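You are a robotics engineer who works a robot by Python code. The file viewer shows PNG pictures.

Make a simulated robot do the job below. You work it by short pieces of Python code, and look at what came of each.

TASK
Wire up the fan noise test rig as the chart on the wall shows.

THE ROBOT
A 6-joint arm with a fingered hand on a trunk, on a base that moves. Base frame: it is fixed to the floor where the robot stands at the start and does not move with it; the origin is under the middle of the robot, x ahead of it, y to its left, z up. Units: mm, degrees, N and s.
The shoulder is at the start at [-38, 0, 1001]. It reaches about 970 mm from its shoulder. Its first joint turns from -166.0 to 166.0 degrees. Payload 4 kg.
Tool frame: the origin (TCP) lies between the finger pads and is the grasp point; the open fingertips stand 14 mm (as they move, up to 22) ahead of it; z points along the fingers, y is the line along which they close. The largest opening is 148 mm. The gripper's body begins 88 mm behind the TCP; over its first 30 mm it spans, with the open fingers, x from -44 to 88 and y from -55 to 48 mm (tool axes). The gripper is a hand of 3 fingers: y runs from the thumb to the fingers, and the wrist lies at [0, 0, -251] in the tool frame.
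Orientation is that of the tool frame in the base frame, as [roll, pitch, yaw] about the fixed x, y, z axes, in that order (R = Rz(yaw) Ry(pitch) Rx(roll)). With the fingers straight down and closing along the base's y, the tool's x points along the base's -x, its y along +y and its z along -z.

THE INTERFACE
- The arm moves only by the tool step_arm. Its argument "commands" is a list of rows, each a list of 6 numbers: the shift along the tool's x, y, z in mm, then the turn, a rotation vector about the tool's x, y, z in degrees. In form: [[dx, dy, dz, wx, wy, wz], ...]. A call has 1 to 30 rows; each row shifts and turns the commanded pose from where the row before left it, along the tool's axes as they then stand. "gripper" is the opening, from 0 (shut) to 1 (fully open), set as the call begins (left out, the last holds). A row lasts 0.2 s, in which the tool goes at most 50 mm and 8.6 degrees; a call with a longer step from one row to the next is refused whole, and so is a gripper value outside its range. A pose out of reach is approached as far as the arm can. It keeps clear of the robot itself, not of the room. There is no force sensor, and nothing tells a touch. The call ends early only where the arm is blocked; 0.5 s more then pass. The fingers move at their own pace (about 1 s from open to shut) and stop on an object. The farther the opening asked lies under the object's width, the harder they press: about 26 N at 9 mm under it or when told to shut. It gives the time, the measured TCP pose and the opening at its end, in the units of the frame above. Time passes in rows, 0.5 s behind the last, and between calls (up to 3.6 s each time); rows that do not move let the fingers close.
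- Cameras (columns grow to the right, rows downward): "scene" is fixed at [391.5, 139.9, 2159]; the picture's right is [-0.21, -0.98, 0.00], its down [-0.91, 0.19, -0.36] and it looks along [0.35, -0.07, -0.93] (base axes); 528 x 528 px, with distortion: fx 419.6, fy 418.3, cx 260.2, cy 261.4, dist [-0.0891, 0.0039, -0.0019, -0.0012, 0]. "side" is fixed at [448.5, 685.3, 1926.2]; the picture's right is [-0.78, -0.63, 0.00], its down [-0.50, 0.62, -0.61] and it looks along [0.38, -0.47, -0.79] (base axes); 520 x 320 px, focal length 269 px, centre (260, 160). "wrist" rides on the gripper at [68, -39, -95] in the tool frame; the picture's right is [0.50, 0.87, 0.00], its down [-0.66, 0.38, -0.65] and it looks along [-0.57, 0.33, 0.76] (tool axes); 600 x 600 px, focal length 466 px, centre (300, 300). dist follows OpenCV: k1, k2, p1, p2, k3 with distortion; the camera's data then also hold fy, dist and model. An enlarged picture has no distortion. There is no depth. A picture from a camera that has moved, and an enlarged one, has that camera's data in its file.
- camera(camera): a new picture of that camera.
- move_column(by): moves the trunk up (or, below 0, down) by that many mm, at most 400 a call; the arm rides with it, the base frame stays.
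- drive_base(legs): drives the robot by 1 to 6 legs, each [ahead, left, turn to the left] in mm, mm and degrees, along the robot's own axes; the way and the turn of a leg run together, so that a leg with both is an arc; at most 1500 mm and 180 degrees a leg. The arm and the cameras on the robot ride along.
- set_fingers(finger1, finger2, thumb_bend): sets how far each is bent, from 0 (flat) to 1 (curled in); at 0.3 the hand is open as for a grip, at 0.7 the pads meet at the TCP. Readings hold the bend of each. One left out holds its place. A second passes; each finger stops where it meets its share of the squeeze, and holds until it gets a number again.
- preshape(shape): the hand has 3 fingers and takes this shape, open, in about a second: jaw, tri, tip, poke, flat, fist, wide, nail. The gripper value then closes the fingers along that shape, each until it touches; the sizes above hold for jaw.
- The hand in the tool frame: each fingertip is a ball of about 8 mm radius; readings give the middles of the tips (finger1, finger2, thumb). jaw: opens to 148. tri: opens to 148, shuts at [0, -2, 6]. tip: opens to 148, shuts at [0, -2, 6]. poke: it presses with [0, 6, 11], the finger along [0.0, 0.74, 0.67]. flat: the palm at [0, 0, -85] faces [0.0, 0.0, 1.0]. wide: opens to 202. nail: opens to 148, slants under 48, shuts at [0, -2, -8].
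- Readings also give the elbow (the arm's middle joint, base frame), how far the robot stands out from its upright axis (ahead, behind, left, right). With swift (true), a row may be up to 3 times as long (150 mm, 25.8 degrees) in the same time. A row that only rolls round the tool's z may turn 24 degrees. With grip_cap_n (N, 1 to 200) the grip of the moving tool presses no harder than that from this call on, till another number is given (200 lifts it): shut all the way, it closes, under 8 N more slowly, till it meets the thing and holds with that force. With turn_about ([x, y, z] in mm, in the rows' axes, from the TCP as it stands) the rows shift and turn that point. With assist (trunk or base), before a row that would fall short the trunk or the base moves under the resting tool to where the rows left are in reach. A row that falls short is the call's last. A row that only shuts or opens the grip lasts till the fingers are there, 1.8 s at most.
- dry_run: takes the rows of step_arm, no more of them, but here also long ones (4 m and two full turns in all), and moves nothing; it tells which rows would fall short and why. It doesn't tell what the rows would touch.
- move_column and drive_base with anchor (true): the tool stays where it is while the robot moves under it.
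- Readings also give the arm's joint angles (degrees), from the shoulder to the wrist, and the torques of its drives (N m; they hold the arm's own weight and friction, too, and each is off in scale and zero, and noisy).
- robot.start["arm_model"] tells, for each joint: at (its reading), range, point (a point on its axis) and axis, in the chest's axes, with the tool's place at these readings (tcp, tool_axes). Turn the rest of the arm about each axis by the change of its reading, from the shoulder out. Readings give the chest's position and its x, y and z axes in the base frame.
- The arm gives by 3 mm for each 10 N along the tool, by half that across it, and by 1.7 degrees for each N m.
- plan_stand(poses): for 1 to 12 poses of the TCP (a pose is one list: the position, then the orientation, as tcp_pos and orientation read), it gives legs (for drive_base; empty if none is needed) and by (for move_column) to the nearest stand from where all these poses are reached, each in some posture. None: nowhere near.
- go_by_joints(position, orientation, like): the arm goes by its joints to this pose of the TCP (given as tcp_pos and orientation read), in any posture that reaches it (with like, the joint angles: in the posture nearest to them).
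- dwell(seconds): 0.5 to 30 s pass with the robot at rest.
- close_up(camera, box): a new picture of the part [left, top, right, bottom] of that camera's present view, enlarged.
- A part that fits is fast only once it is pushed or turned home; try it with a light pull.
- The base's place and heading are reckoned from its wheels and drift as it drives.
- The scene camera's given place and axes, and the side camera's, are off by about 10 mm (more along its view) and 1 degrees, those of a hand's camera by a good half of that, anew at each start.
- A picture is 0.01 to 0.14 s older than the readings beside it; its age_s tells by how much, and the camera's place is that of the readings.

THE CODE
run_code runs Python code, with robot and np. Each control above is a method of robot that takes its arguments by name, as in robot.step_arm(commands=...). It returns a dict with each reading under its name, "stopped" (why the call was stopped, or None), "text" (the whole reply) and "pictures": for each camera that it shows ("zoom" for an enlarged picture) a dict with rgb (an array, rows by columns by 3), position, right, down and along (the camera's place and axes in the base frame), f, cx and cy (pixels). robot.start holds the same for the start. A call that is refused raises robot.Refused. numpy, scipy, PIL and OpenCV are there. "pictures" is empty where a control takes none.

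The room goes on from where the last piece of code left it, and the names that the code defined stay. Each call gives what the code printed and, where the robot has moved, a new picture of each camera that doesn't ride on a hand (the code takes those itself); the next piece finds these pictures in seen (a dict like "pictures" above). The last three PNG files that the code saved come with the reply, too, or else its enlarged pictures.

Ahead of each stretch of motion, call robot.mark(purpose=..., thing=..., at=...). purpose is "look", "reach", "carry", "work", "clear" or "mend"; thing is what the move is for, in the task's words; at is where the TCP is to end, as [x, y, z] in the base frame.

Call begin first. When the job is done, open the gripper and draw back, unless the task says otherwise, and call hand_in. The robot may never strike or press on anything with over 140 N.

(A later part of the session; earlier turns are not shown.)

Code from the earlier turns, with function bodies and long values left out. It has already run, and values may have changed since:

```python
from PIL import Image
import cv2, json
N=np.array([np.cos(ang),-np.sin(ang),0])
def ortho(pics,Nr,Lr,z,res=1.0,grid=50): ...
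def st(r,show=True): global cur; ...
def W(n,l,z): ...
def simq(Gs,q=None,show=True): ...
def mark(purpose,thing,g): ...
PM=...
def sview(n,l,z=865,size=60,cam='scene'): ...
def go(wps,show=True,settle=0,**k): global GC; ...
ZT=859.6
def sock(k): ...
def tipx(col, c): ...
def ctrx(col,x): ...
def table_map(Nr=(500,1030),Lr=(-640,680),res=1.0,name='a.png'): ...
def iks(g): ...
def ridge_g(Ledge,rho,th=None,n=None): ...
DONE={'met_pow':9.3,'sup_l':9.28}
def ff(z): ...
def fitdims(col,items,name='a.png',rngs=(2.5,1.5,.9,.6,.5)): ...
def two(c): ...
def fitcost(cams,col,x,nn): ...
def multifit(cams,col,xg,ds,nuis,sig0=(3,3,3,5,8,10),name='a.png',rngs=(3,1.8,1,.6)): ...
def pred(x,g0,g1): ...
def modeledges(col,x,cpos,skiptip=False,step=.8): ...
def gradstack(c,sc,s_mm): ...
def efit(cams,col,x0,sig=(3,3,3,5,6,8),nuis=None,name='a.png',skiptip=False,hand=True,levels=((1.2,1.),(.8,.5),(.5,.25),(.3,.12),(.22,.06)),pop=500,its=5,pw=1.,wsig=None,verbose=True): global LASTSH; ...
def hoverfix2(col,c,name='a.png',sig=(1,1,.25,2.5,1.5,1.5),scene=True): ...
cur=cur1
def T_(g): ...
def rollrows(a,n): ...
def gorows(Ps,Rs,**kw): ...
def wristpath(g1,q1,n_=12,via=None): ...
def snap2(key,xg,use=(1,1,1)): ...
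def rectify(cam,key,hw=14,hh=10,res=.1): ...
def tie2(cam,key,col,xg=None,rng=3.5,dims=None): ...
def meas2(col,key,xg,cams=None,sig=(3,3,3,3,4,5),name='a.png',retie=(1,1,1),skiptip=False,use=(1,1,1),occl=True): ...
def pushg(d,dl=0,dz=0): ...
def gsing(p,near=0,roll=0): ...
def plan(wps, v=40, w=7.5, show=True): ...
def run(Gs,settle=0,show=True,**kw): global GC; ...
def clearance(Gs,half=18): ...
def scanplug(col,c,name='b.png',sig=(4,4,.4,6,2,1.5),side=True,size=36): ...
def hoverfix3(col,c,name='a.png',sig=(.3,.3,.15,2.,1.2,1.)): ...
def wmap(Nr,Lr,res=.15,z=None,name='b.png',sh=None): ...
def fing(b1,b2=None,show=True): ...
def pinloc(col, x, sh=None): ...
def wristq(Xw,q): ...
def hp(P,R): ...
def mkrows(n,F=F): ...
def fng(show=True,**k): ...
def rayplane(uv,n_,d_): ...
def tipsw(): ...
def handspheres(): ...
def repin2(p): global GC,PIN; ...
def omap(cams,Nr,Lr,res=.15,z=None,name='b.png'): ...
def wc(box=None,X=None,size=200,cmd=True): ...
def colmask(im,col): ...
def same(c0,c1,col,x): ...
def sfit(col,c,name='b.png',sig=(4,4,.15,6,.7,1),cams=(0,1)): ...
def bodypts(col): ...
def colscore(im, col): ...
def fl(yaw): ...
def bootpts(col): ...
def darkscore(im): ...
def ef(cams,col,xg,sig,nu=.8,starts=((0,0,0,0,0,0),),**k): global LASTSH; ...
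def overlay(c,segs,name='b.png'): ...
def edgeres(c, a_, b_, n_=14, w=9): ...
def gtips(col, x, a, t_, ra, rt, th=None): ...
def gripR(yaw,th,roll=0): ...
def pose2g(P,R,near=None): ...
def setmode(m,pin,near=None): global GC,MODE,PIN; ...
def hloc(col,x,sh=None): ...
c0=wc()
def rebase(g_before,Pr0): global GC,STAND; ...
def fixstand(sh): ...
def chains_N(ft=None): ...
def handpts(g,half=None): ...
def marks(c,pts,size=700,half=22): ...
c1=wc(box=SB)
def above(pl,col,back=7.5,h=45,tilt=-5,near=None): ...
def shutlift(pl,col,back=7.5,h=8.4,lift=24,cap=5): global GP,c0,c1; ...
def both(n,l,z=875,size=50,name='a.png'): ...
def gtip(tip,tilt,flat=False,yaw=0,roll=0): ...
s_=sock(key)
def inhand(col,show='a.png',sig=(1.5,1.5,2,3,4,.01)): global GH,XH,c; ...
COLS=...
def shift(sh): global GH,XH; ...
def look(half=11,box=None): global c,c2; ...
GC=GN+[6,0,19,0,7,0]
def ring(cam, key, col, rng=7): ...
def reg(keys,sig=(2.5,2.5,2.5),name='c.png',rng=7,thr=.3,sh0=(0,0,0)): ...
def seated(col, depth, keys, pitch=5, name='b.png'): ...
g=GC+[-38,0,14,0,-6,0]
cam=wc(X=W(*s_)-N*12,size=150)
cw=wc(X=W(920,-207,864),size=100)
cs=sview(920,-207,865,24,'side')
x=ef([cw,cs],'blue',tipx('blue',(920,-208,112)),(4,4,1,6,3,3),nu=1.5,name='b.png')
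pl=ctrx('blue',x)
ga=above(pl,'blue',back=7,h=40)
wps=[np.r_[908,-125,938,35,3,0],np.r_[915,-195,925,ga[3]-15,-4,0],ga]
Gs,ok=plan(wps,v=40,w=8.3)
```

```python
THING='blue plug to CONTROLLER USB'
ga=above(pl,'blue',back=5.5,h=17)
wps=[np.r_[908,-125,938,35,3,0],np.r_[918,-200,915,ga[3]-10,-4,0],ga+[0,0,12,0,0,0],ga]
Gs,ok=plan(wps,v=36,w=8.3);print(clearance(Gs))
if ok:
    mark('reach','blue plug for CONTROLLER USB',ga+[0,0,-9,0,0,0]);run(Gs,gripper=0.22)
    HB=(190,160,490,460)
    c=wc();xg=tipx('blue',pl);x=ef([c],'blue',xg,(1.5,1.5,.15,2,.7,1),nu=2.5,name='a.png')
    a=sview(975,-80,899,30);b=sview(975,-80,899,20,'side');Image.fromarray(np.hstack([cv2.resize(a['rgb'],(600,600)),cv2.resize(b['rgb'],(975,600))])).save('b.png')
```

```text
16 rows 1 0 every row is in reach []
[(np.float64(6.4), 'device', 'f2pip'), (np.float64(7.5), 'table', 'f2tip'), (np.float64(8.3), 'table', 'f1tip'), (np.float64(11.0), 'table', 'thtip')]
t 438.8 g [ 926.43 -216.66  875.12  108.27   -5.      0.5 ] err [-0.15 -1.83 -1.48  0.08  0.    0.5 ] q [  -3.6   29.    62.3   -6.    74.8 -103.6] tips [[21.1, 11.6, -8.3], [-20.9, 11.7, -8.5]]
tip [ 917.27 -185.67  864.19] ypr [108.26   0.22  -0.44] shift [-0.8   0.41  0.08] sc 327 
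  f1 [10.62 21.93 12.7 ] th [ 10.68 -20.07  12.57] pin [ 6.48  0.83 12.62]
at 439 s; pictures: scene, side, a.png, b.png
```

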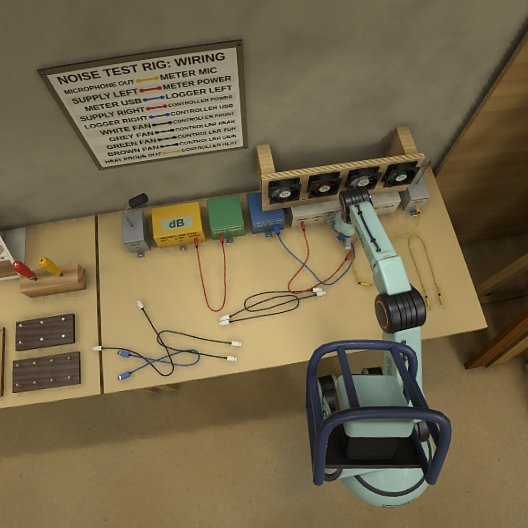

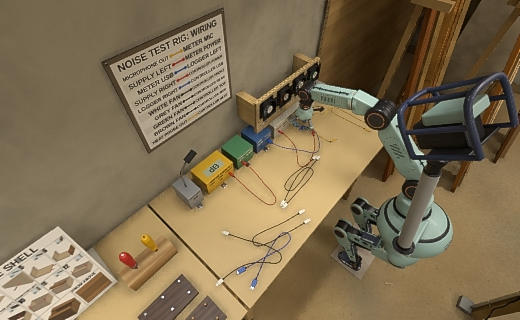

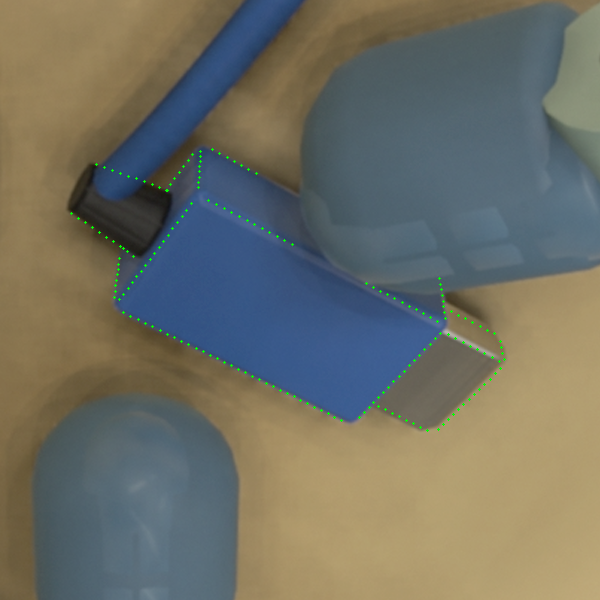

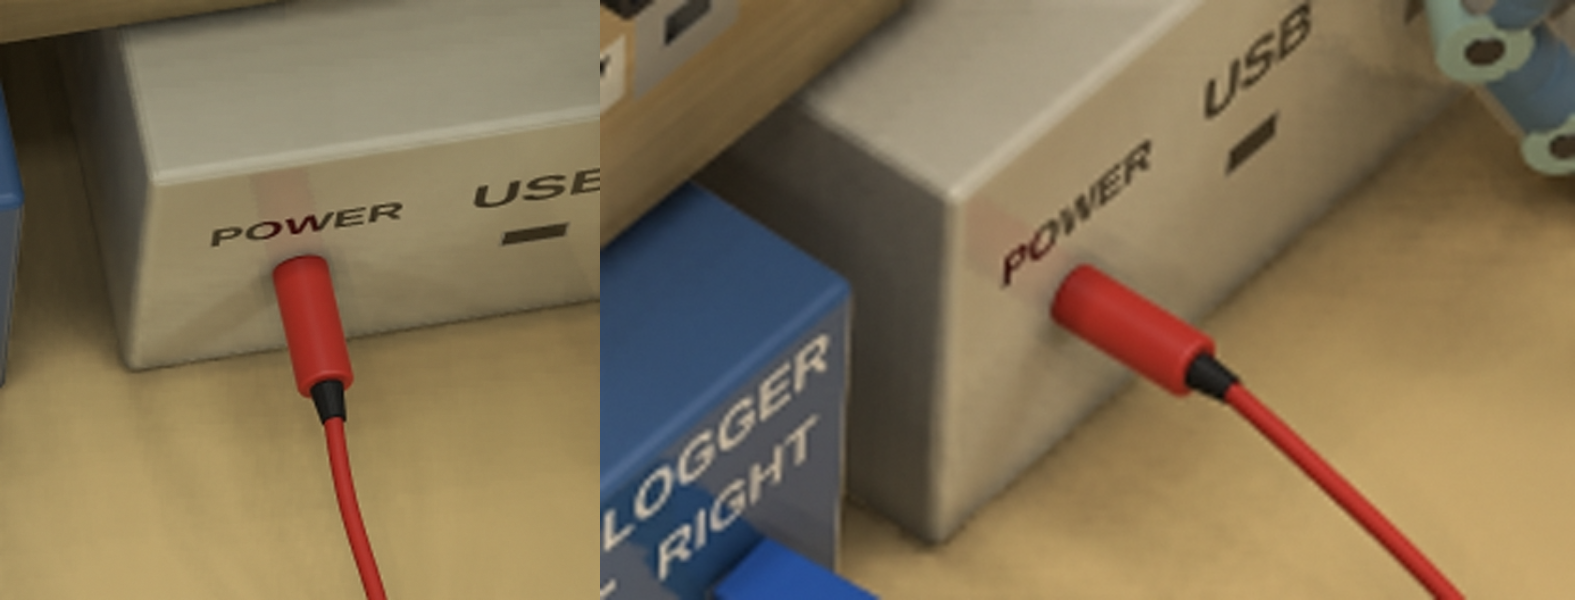

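```python
GC[:3]+=LASTSH;pl=ctrx('blue',x)
def depthof(k,cams=(0,1),name='c.png'):
    s=sock(k);col=COLS[k];cs=[sview(s[0]-12,s[1],s[2],30) if j==0 else sview(s[0]-12,s[1],s[2],22,'side') for j in cams]
    x=efit(cs,col,np.r_[s+[PM[col]['t'][0]-1,0,0],0,0,0],sig=(2.5,.3,.2,1.5,1,.01 if PM[col]['rnd'] else 1),skiptip=True,name=name,verbose=False)
    print(k,'depth',round(x[0]-s[0],1),'of',PM[col]['t'][0],'off',x[1:3]-s[1:],x[3:]);return round(x[0]-s[0],1)
DONE['c_pow']=depthof('c_pow');depthof('heat_out',name='d.png');depthof('sup_l',name='d.png')
def shutlift(pl,col,back=7.5,h=8.4,lift=24,cap=5,val=0):
    global c0,c1,GP
    g=above(pl,col,back,h=h);go([g],cmd=True,v=7);GP=GC.copy()
    r=st(robot.step_arm(commands=[[0]*6],gripper=val,grip_cap_n=cap),False);print('shut',cur['time'],cur['fingertips'],cur['width'])
    mark('carry',THING,g+[0,0,lift,0,0,0])
    go([g+[0,0,lift,0,0,0]],cmd=True,v=8);c1=wc();print('lifted',cur['fingertips'],cur['width'])
shutlift(pl,'blue',back=5.5,h=8.3,val=0.085,cap=6)
xg=tipx('blue',pl)+[0,0,24+2,0,0,0]
x=ef([c1],'blue',xg,(2,2,5,4,10,6),nu=.1,starts=((0,0,0,0,0,0),(0,0,-8,0,-15,0),(0,0,8,0,15,0)),name='a.png')
```

```text
c_pow depth 9.7 of 9.1 off [ 0.36 -0.3 ] [ 0.1  -0.84  0.  ]
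heat_out depth 14.3 of 14 off [-0.11  0.32] [-0.59  0.39 -0.  ]
sup_l depth 9.1 of 9.1 off [ 0.01 -0.03] [ 1.64 -0.62  0.  ]
t 439.5 g [ 929.24 -217.1   867.8   108.27   -5.1     0.4 ] err [ 2.29 -2.09 -0.1   0.   -0.1   0.4 ] q [  -3.5   29.5   62.8   -6.    73.8 -103.5] tips [[21.1, 11.6, -8.3], [-20.9, 11.7, -8.5]]
shut 440.9 [[14.4, 5.6, -7.9], [-16.4, 8.0, -8.4], [0.4, -16.1, -9.9]] 18.1
t 442.3 g [ 929.06 -217.71  893.5   108.27   -5.1     0.3 ] err [ 2.11 -2.7   1.6   0.   -0.1   0.3 ] q [  -3.5   28.9   59.8   -5.9   77.3 -103.9] tips [[14.4, 5.6, -7.9], [-16.4, 6.2, -8.6]]
lifted [[14.4, 5.6, -7.9], [-16.4, 6.2, -8.6], [0.4, -16.1, -9.9]] 17.7
tip [ 920.88 -187.9   885.57] ypr [107.25  -3.72  -0.62] shift [ 0.01  0.03 -0.  ] sc 215 
  f1 [ 6.23 16.54  4.62] th [  7.38 -14.25   5.01] pin [8.38 2.18 4.54]
at 442 s; pictures: scene, side, c.png, d.png, a.png
```

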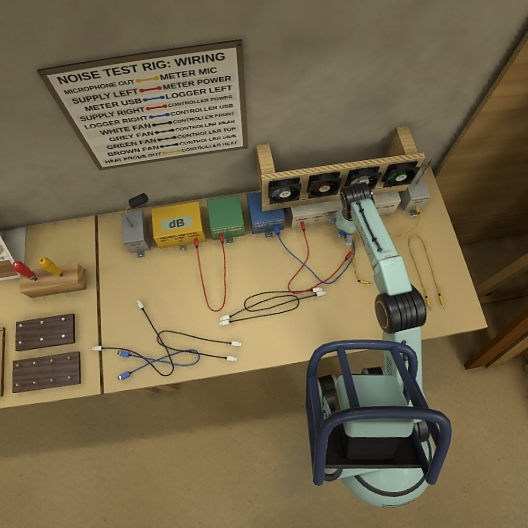

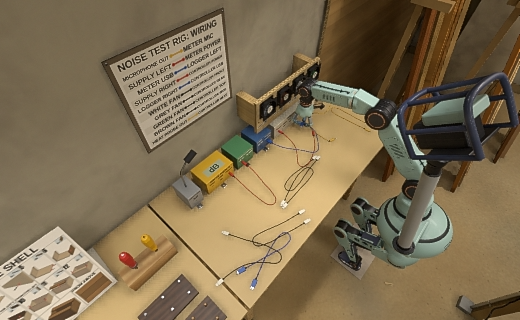

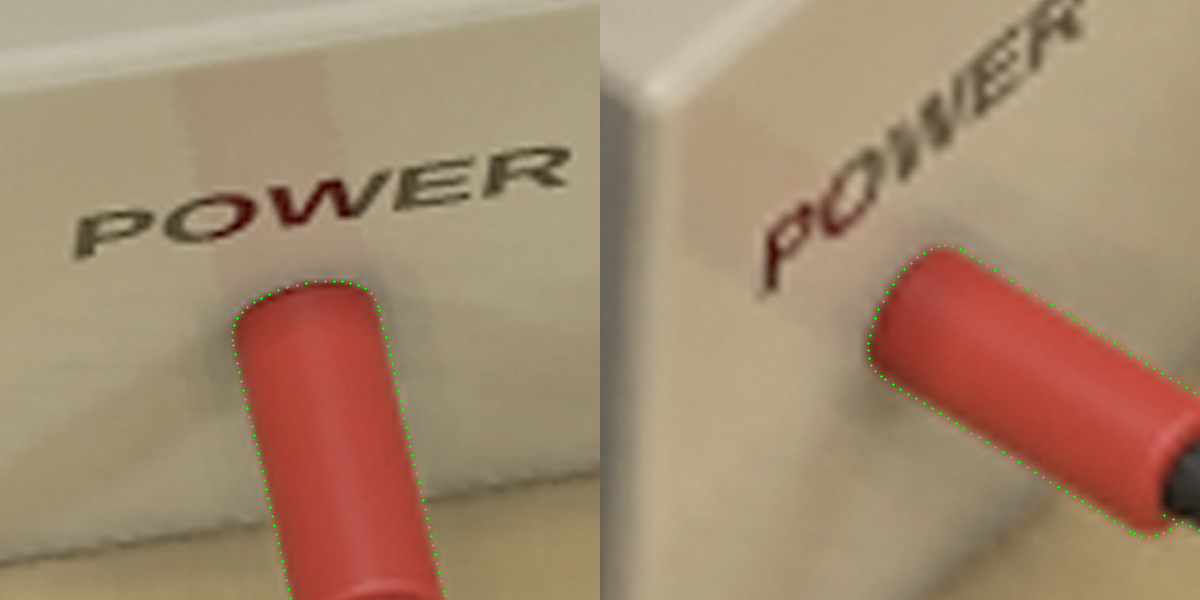

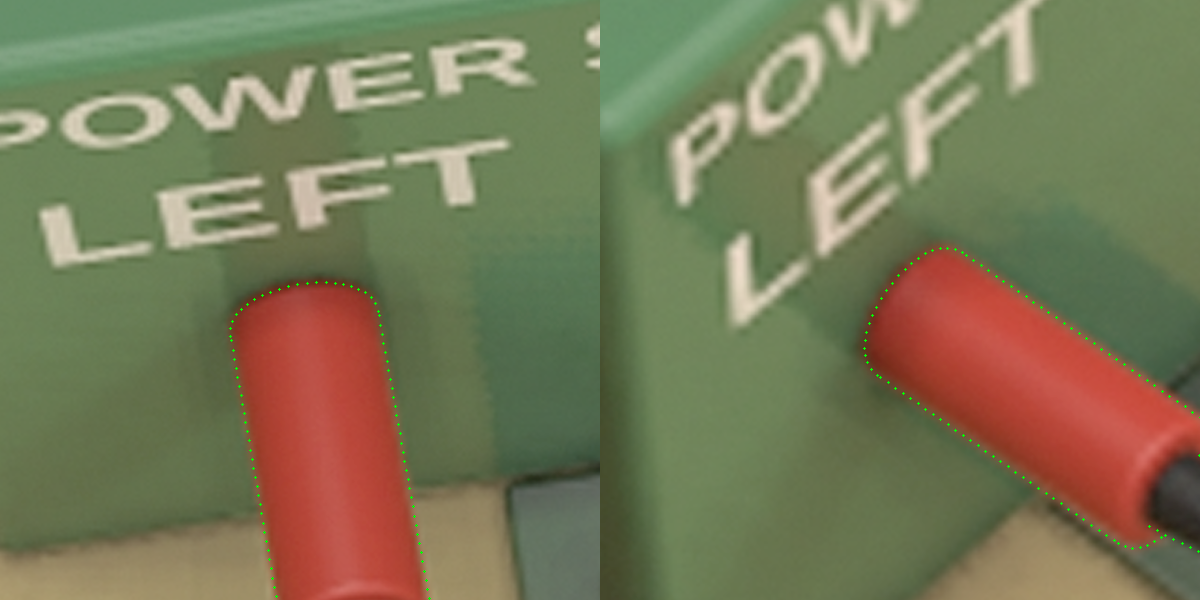

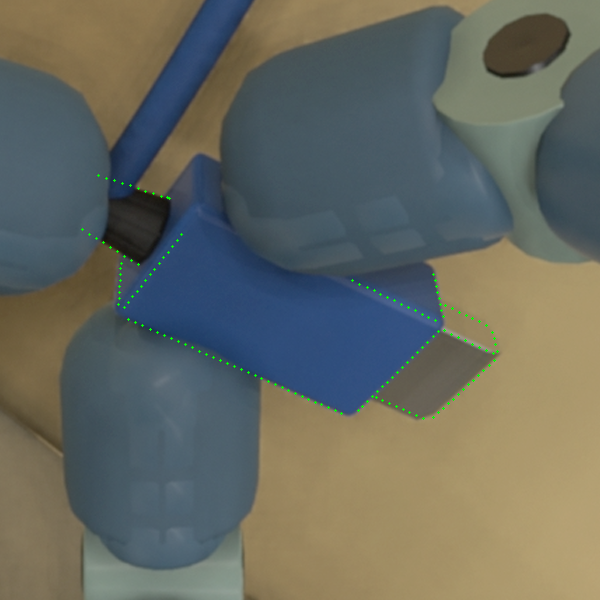

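```python
XH,GH=x.copy(),GC.copy()
wps=[np.r_[890,-250,930,95,-3,0],np.r_[790,-320,935,70,0,0],np.r_[685,-290,935,50,0,0],np.r_[660,-200,945,35,0,0]]
Gs,ok=plan(wps,v=36,w=7);simq(Gs);print(clearance(Gs))
if ok:
    mark('carry',THING,np.r_[954,-129.5,897,0,8,0]);run(Gs)
    c2=wc();print(same(c1,c2,'blue',XH),cur['fingertips'])
    table_map((560,1000),(-520,60),name='a.png',res=.55);both(760,-230,size=70,name='b.png')
```

```text
14 rows 1 0 every row is in reach []
n 14 end q [ -7. -16. 116.  -2.  66. -28.] min [  -7.  -16.   62.   -5.   65. -102.] max [ 13.  27. 117.   3.  78. -28.] step [ 7.  5.  7.  2.  2. 12.] err 0.0
[(np.float64(14.5), 'device', 'f2pip'), (np.float64(19.6), 'device', 'palm'), (np.float64(23.3), 'device', 'f2base'), (np.float64(23.3), 'fans', 'wrist')]
t 445.5 g [ 661.63 -202.5   946.09   35.27   -0.1     0.  ] err [ 1.63 -2.5   1.09  0.27 -0.1   0.  ] q [ -6.1 -15.4 115.7  -1.6  66.6 -28.9] tips [[14.4, 5.6, -7.9], [-16.4, 6.2, -8.6]]
0.9833603107801878 [[14.4, 5.6, -7.9], [-16.4, 6.2, -8.6], [0.4, -16.1, -9.9]]
at 446 s; pictures: scene, side, a.png, b.png
```

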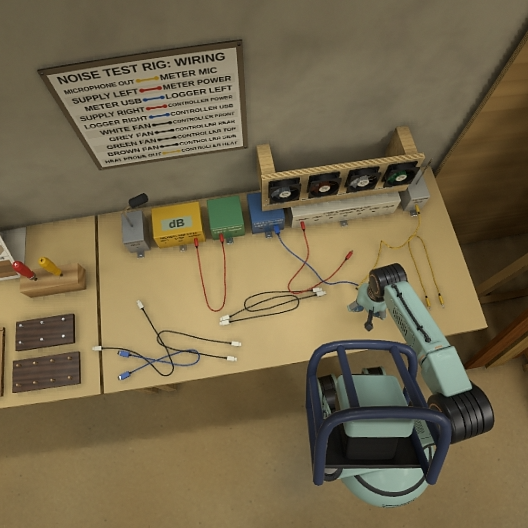

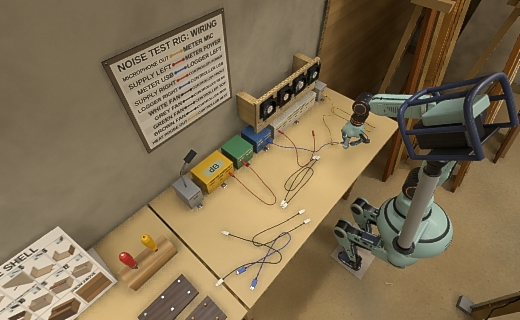

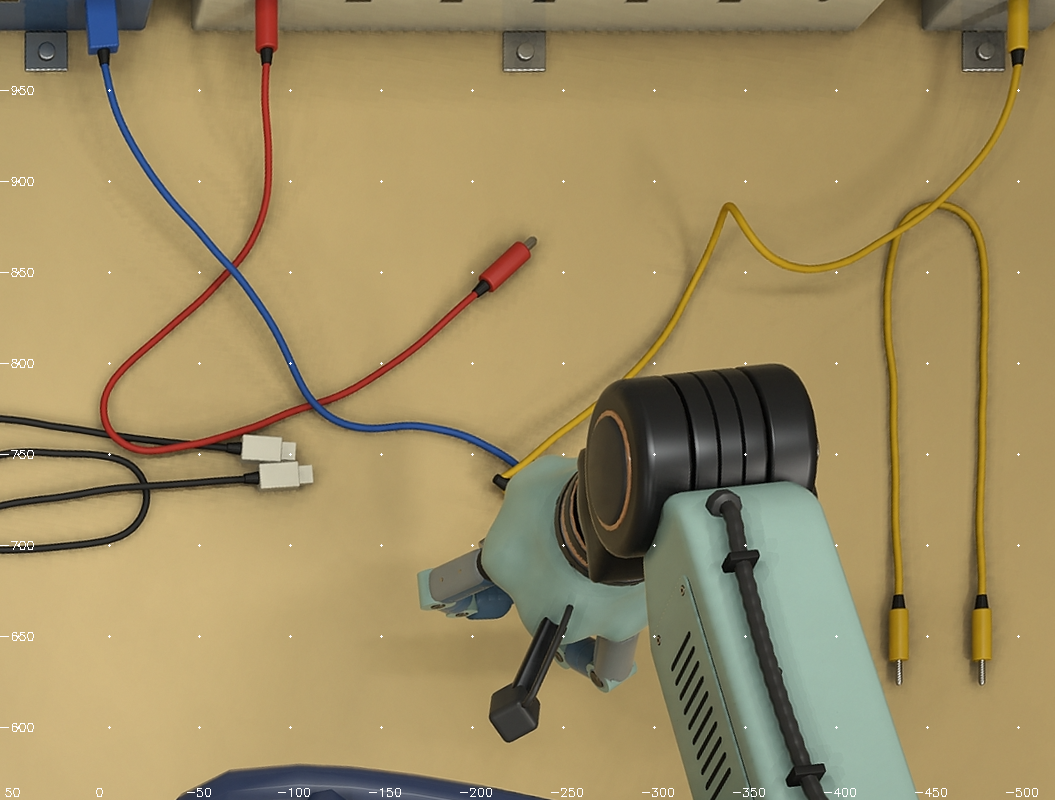

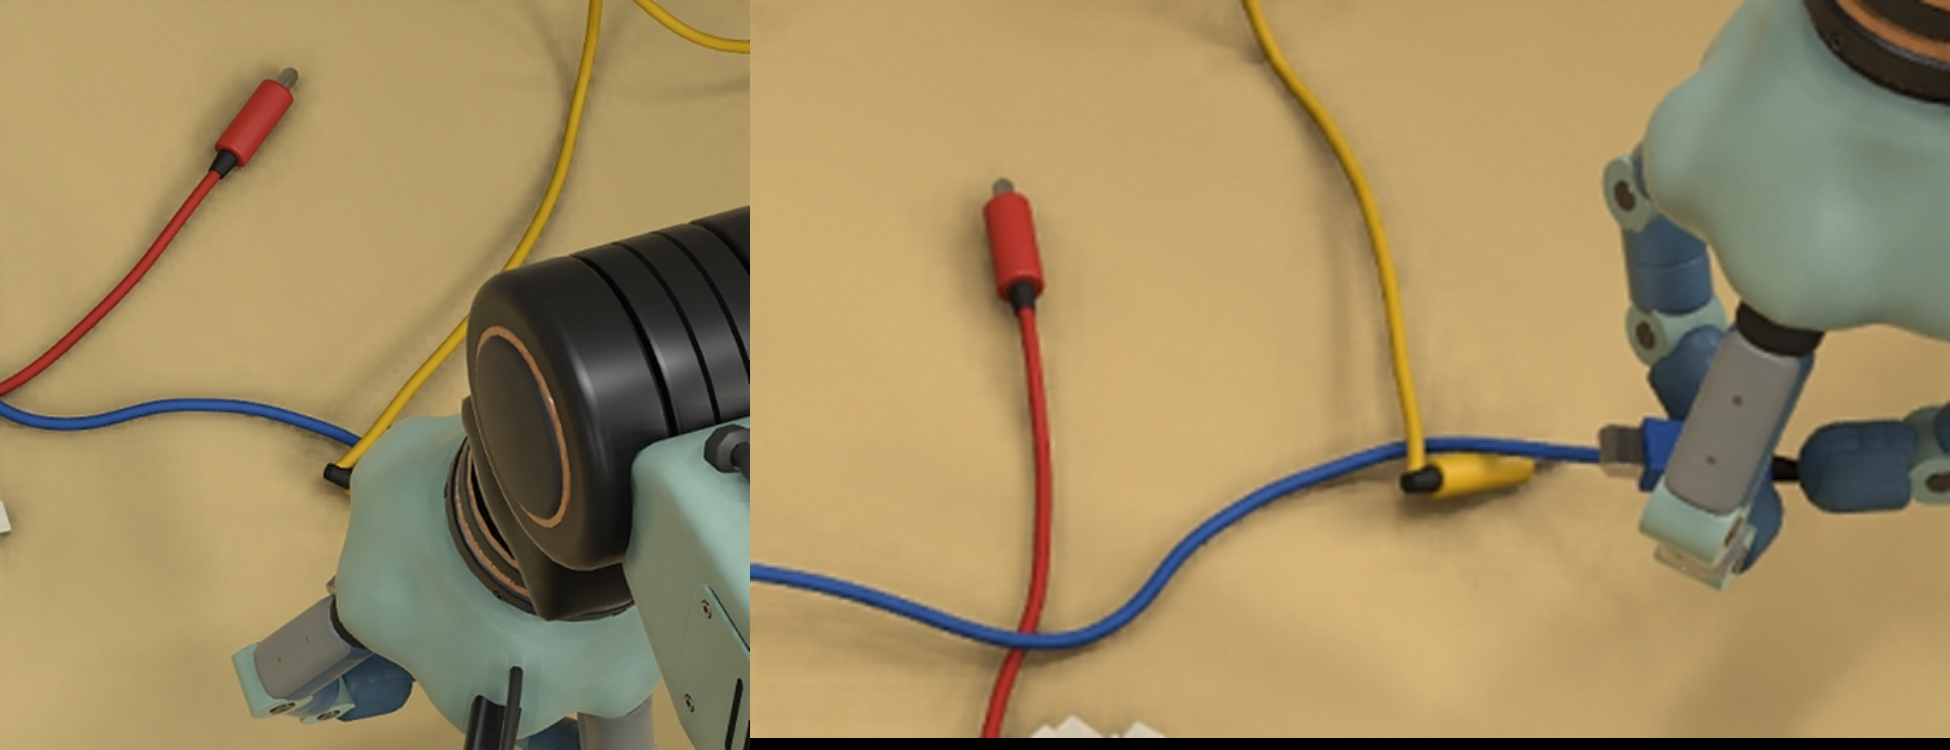

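```python
wps=[np.r_[700,-285,915,25,-3,0],np.r_[765,-330,888,10,-4,0],np.r_[782,-338,875,5,-3,0]]
Gs,ok=plan(wps,v=24,w=7);print(clearance(Gs))
if ok:
    mark('mend','blue plug, laid aside to free the yellow cable',wps[-1]+[0,0,-6,0,0,0]);run(Gs)
    c2=wc();print(same(c1,c2,'blue',XH),cur['fingertips'],pred(XH,GH,GC))
    both(760,-260,size=70,name='b.png');Image.fromarray(ortho([sview(760,-260,865,60,'side')],(660,900),(-420,-100),ZT+5,.4)).save('a.png')
```

```text
11 rows 1 0 every row is in reach []
[(np.float64(6.3), 'table', 'f1tip'), (np.float64(6.9), 'table', 'f2tip'), (np.float64(9.5), 'table', 'thtip'), (np.float64(11.4), 'table', 'f1dip')]
t 448.4 g [ 784.87 -340.49  876.15    5.17   -3.3    -0.2 ] err [ 2.87 -2.49  1.15  0.17 -0.3  -0.2 ] q [ 13.4   9.3  96.    2.   64.8 -19.4] tips [[14.4, 5.6, -7.9], [-15.2, 7.2, -8.0]]
0.9562965360958239 [[14.4, 5.6, -7.9], [-15.2, 7.2, -8.0], [0.4, -16.1, -9.9]] [ 809.98 -338.3   869.64    3.99   -1.72   -0.59]
at 448 s; pictures: scene, side, b.png, a.png
```

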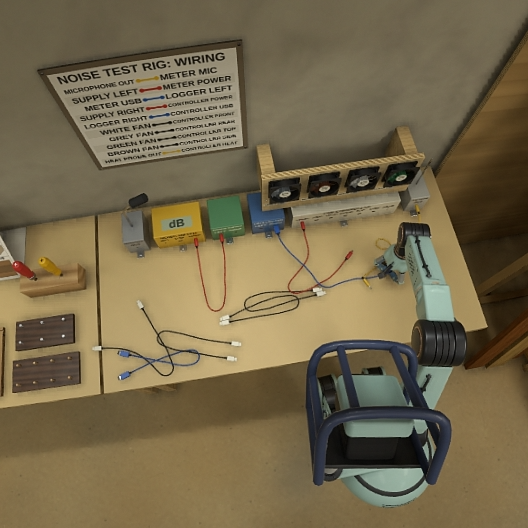

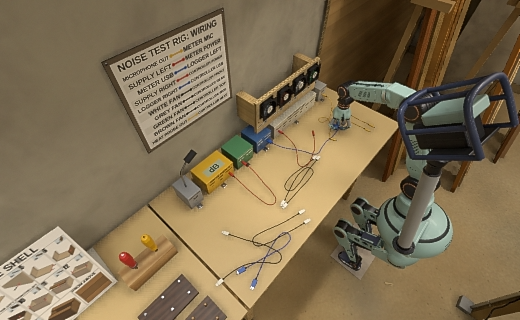

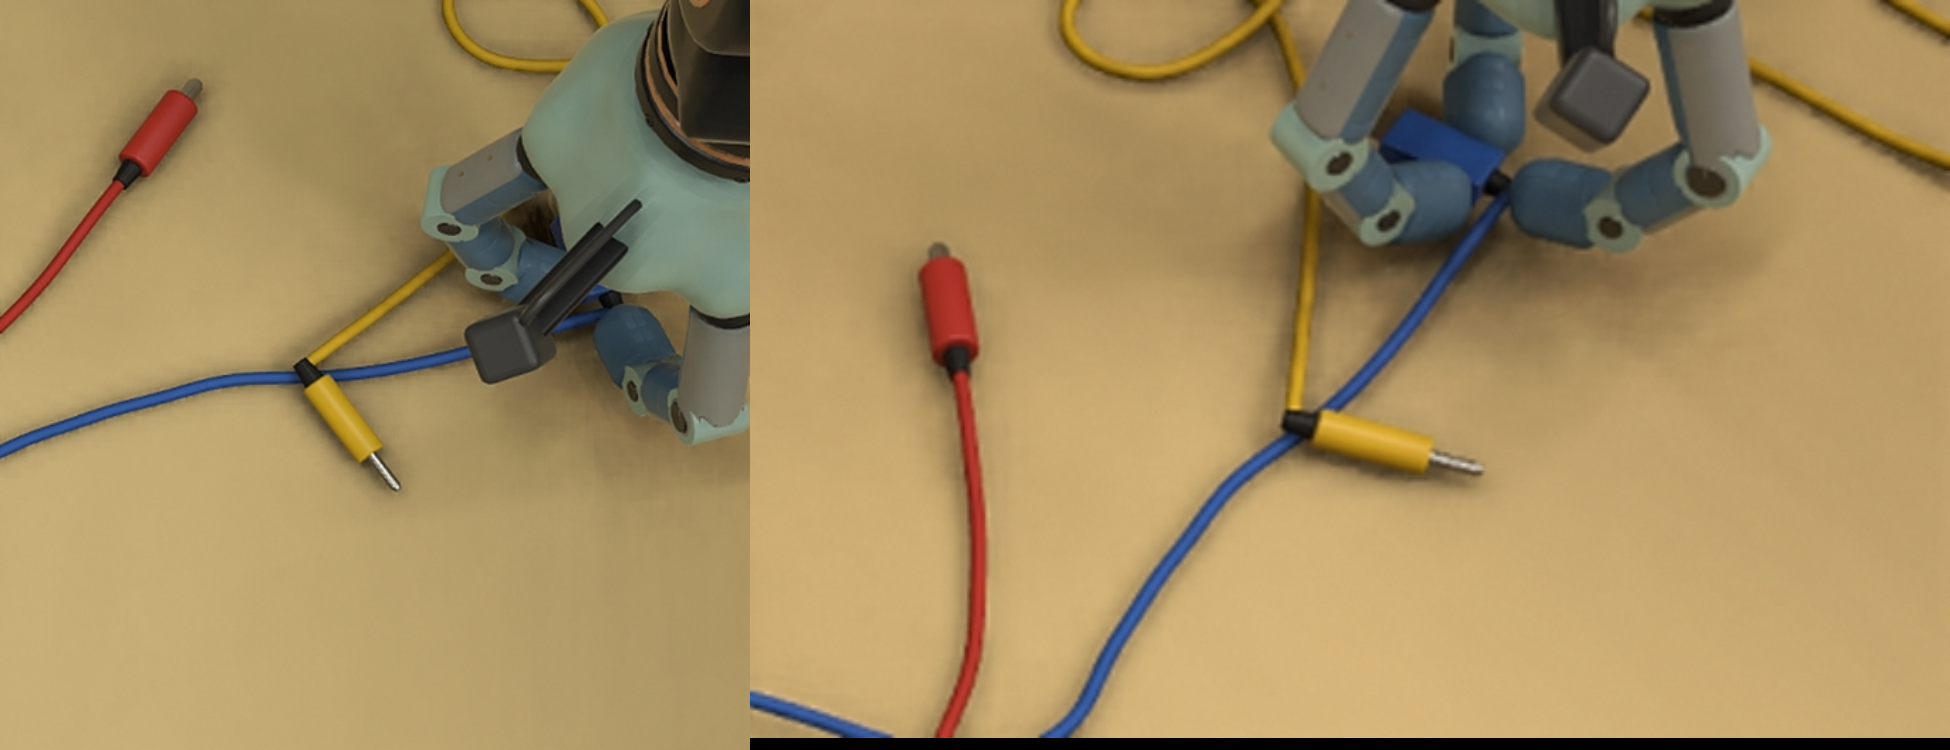

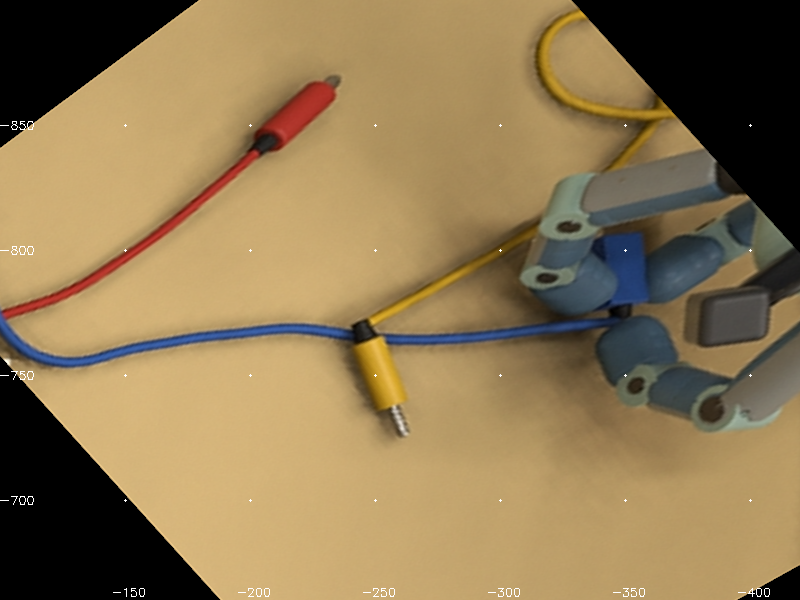

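```python
go([GC+[0,0,-6.5,0,-1,0]],cmd=True,v=6)
r=st(robot.step_arm(commands=[[0]*6],gripper=0.2),False)
cs=sview(750,-252,865,22,'side');cc=sview(750,-252,865,30)
x=efit([cc,cs],'yellow',tipx('yellow',(748,-252,-160)),sig=(4,4,1,6,4,.01),name='b.png',verbose=False);pl=ctrx('yellow',x);print(pl,x[2]-ZT,x[4])
THING='yellow plug to CONTROLLER HEAT'
ga=above(pl,'yellow',back=9.5,h=19,tilt=-8,near=-160)
wps=[GC+[0,0,22,-3,0,0],np.r_[770,-305,915,-60,-5,0],np.r_[755,-255,905,ga[3]+15,-8,0],ga]
Gs,ok=plan(wps,v=30,w=8.3);simq(Gs);print(clearance(Gs))
```

```text
t 449.1 g [ 783.53 -341.29  869.43    5.07   -4.2    -0.1 ] err [ 1.53 -3.29  0.93  0.07 -0.2  -0.1 ] q [ 13.3  10.3  95.6   1.8  65.2 -19.3] tips [[14.4, 5.6, -7.9], [-15.2, 7.2, -8.0]]
[ 751.43 -251.26 -154.97] 3.3556075088843045 -3.827467356422801
22 rows 1 0 every row is in reach []
n 22 end q [  4.  -1. 110.   6.  51. 148.] min [  4.  -2.  94.   2.  51. -17.] max [ 13.   9. 110.  10.  71. 148.] step [1. 1. 2. 1. 3. 9.] err 0.0
[(np.float64(8.9), 'table', 'f1tip'), (np.float64(9.6), 'table', 'f2tip'), (np.float64(13.4), 'table', 'f1dip'), (np.float64(13.6), 'table', 'f2dip')]
at 450 s; pictures: scene, side, b.png
```

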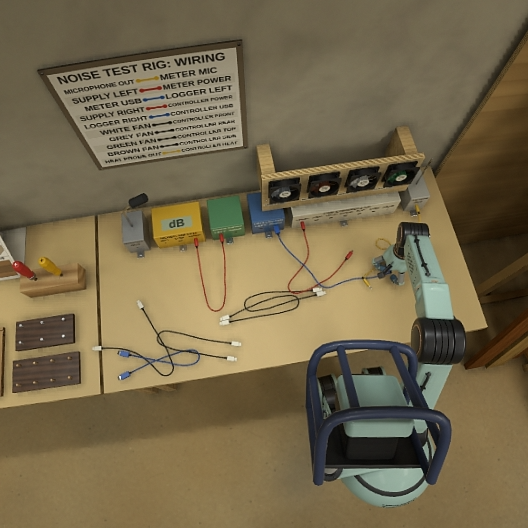

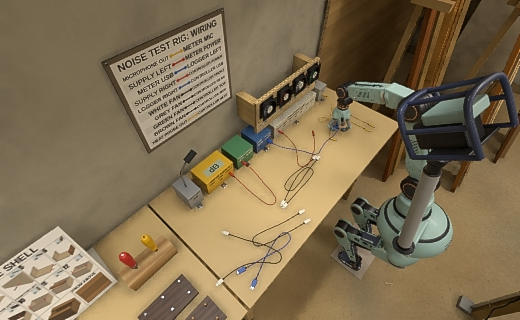

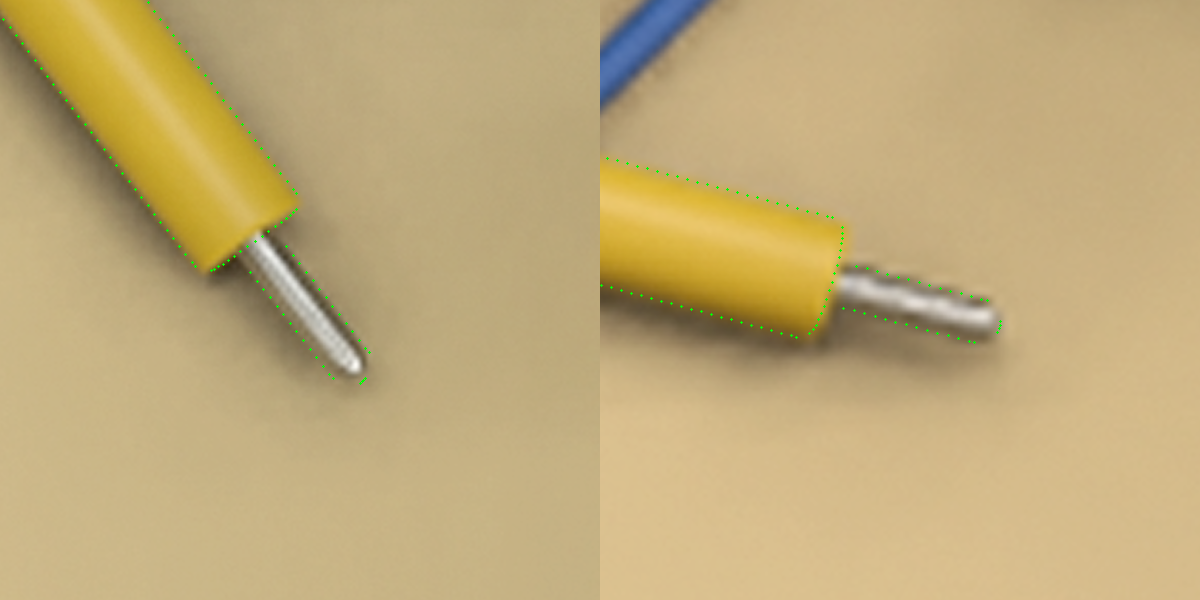

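```python
mark('reach','yellow plug for CONTROLLER HEAT',ga+[0,0,-10,0,0,0]);run(Gs,gripper=0.16)
c=wc();xg=x.copy();x=ef([c],'yellow',xg,(1.2,1.2,.4,2,1.2,.01),nu=2.5,name='a.png')
```

```text
t 454.8 g [ 757.51 -252.17  880.04 -154.73   -7.6    -0.1 ] err [ 2.   -2.81  1.44  0.23  0.4  -0.1 ] q [  4.   -0.1 108.9   6.   51.6 147.2] tips [[17.4, 9.9, -7.8], [-17.3, 10.0, -7.7]]
tip [ 725.17 -262.54  862.92] ypr [-155.63   -3.81   -0.  ] shift [ 1.88 -1.29  0.01] sc 196 
  f1 [ 8.95 19.88 12.99] th [  9.45 -14.82  12.91] pin [ 6.78  2.45 13.38]
at 455 s; pictures: scene, side, a.png
```

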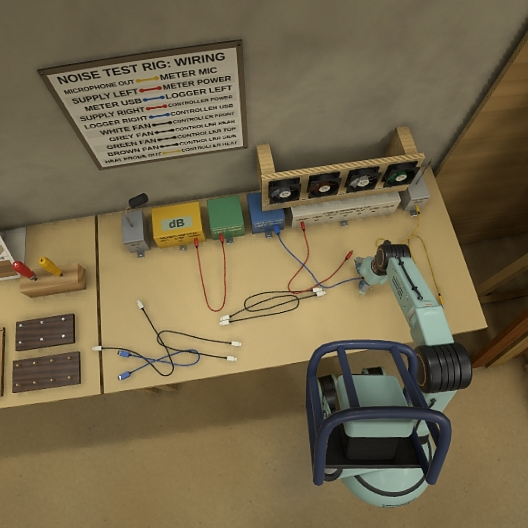

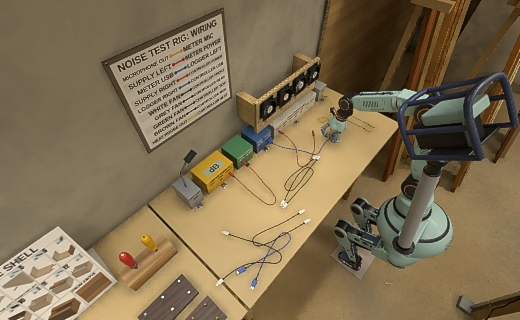

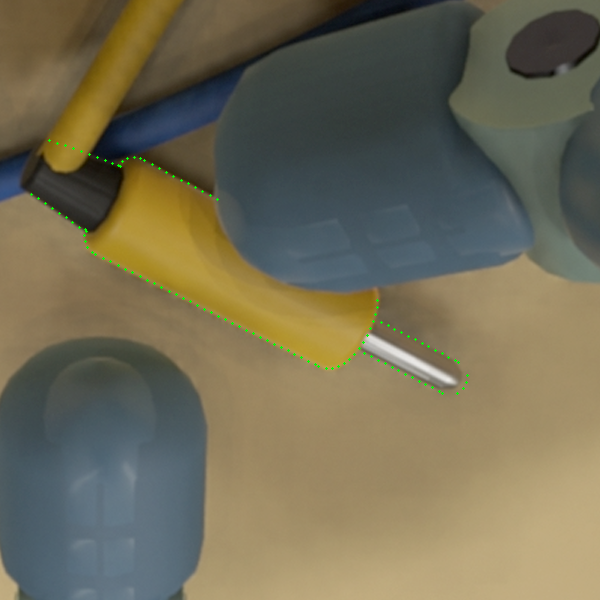

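```python
GC[:3]+=LASTSH;pl=ctrx('yellow',x)
def shutlift(pl,col,back=7.5,h=8.4,lift=24,cap=5,val=0,tilt=-5):
    global c0,c1,GP
    g=above(pl,col,back,h=h,tilt=tilt);go([g+[0,0,(GC[2]-g[2])*.45,0,0,0],g],cmd=True,v=7);GP=GC.copy()
    r=st(robot.step_arm(commands=[[0]*6],gripper=val,grip_cap_n=cap),False);print('shut',cur['time'],cur['fingertips'],cur['width'])
    mark('carry',THING,g+[0,0,lift,0,0,0])
    go([g+[0,0,lift,0,0,0]],cmd=True,v=8);c1=wc();print('lifted',cur['fingertips'],cur['width'])
shutlift(pl,'yellow',back=11,h=8.7,val=0,cap=5,tilt=-8)
xg=tipx('yellow',pl)+[0,0,24+10,0,15,0]
x=ef([c1],'yellow',xg,(3,3,6,5,10,.01),nu=.1,starts=((0,0,0,0,0,0),(0,0,-10,0,-17,0),(0,0,6,0,10,0)),name='a.png')
both(755,-255,size=44,name='b.png')
```

```text
t 455.6 g [ 752.33 -251.47  869.04 -155.23   -7.6    -0.1 ] err [-1.07 -1.73  0.74  0.4   0.4  -0.1 ] q [  3.9   0.  110.7   6.1  49.7 147.7] tips [[17.4, 9.9, -7.8], [-17.3, 10.0, -7.7]]
shut 456.7 [[9.3, 5.7, -7.0], [-11.1, 5.6, -6.6], [0.8, -8.9, -9.0]] 5.6
t 458.1 g [ 752.63 -251.46  893.64 -155.23   -7.6    -0.1 ] err [-0.77 -1.71  1.34  0.4   0.4  -0.1 ] q [  3.9  -1.6 108.6   5.8  53.4 148.1] tips [[9.5, 4.6, -8.2], [-9.4, 5.0, -8.2]]
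lifted [[9.5, 4.6, -8.2], [-9.4, 5.0, -8.2], [0.8, -8.9, -9.0]] 4.9
tip [ 719.3  -264.58  894.34] ypr [-156.54    8.48   -0.  ] shift [ 0.01  0.   -0.01] sc 124 
  f1 [2.03 9.43 4.49] th [ 2.71 -9.47  4.34] pin [ 4.9  -0.03  3.46]
at 458 s; pictures: scene, side, a.png, b.png
```

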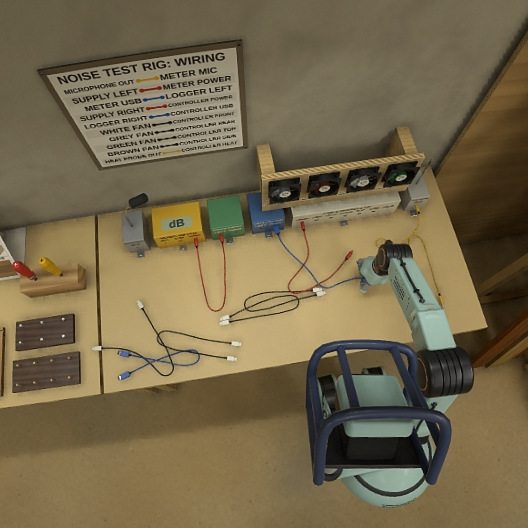

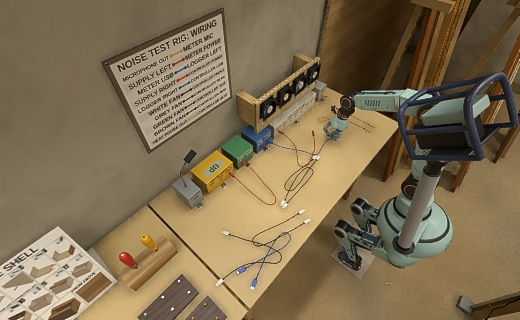

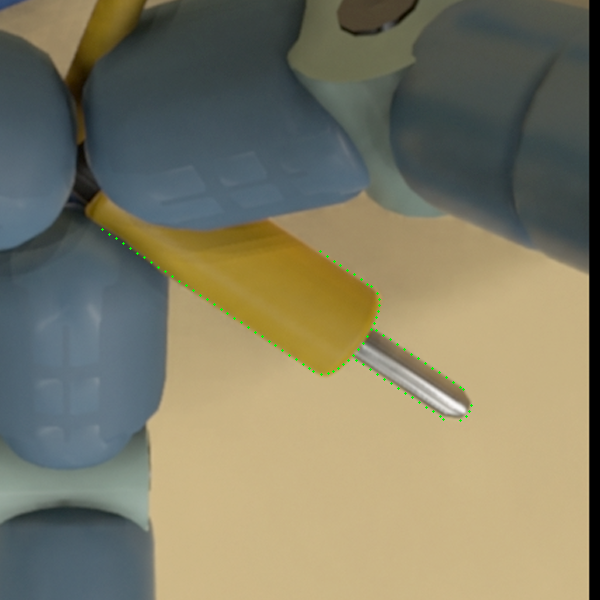

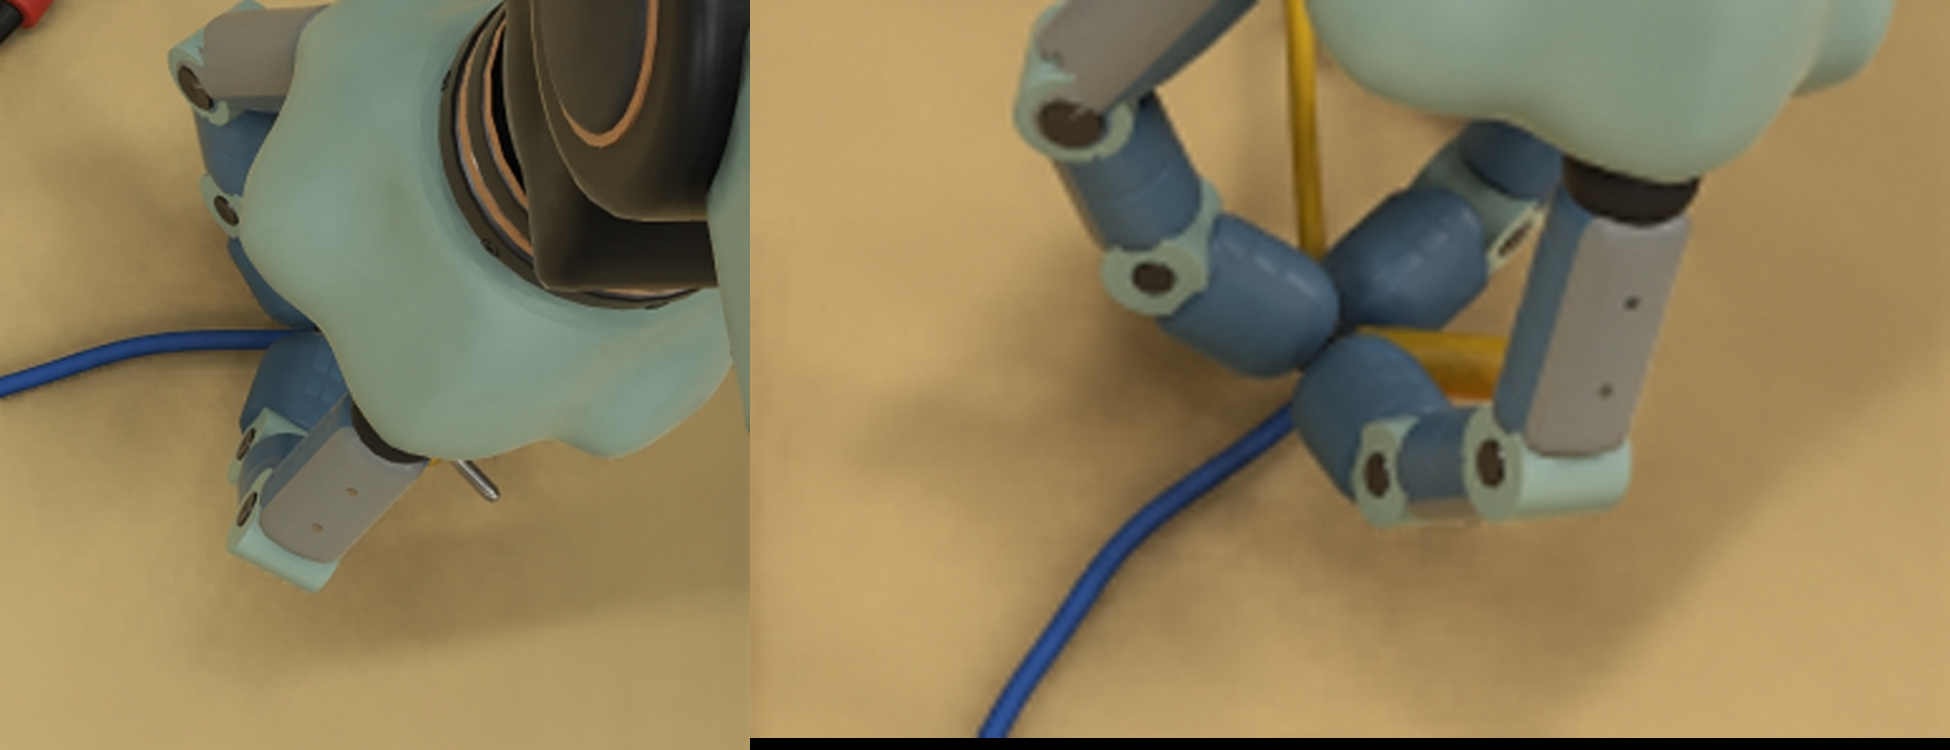

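```python
XH,GH=x.copy(),GC.copy()
key='c_heat';s_=sock(key);G_=GC.copy();GC[3]=0;gp=gtip(s_+[-9,0,-1],4);GC[:]=G_;print(gp,pred(XH,GH,gp))
wps=[np.r_[790,-255,925,-120,-4,0],np.r_[860,-300,930,-60,0,0],gp+[-22,10,16,-12,0,0],gp]
Gs,ok=plan(wps,v=36,w=8);simq(Gs);print(clearance(Gs))
if ok:
    mark('carry',THING,gp+[10,0,0,0,0,0]);run(Gs);c2=wc();print(same(c1,c2,'yellow',XH),cur['fingertips'])
    HB=(200,190,500,490);x=inhand('yellow');sh=reg(['c_heat','heat_out','c_side'])
    table_map((660,1000),(-520,-100),name='b.png',res=.55)
```

```text
[ 939.39 -377.82  888.91    0.96    4.      0.  ] [ 975.34 -377.77  898.63    0.     20.48    0.2 ]
22 rows 1 0 every row is in reach []
n 22 end q [ 14.  30.  59.   4.  74. -16.] min [  4.  -1.  59.   1.  54. -16.] max [ 14.  30. 107.   6.  75. 145.] step [1. 3. 4. 1. 4. 9.] err 0.0
[(np.float64(14.0), 'device', 'palm'), (np.float64(18.6), 'device', 'f2pip'), (np.float64(20.0), 'table', 'thtip'), (np.float64(20.1), 'device', 'f1pip')]
t 462.9 g [ 939.09 -378.63  888.44    1.17    3.5    -0.1 ] err [-0.3  -0.81 -0.46  0.21 -0.5  -0.1 ] q [ 14.4  30.8  57.6   4.4  75.4 -16.4] tips [[9.5, 4.6, -8.2], [-9.4, 5.0, -8.2]]
0.9636754132038472 [[9.5, 4.6, -8.2], [-9.4, 5.0, -8.2], [0.8, -8.9, -9.0]]
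tip [ 974.88 -377.7   899.13] ypr [-0.8 20.1  0.2] shift [ 0.  0. -0.] sc 110 
  f1 [2.16 8.81 3.65] th [  3.08 -10.07   3.41] pin [ 5.16 -0.6   2.59]
c_heat [ 0.  -2.1  0.8] 0.91
heat_out [ 0.   1.9 -2.6] 0.15
c_side [ 0.  -5.5 -7. ] 0.13
shift [ 0.42  1.78 -1.1 ] rot [0.01 0.   0.01] sd [1.78 1.28 1.36] chi 0.7
at 463 s; pictures: scene, side, a.png, c.png, b.png
```

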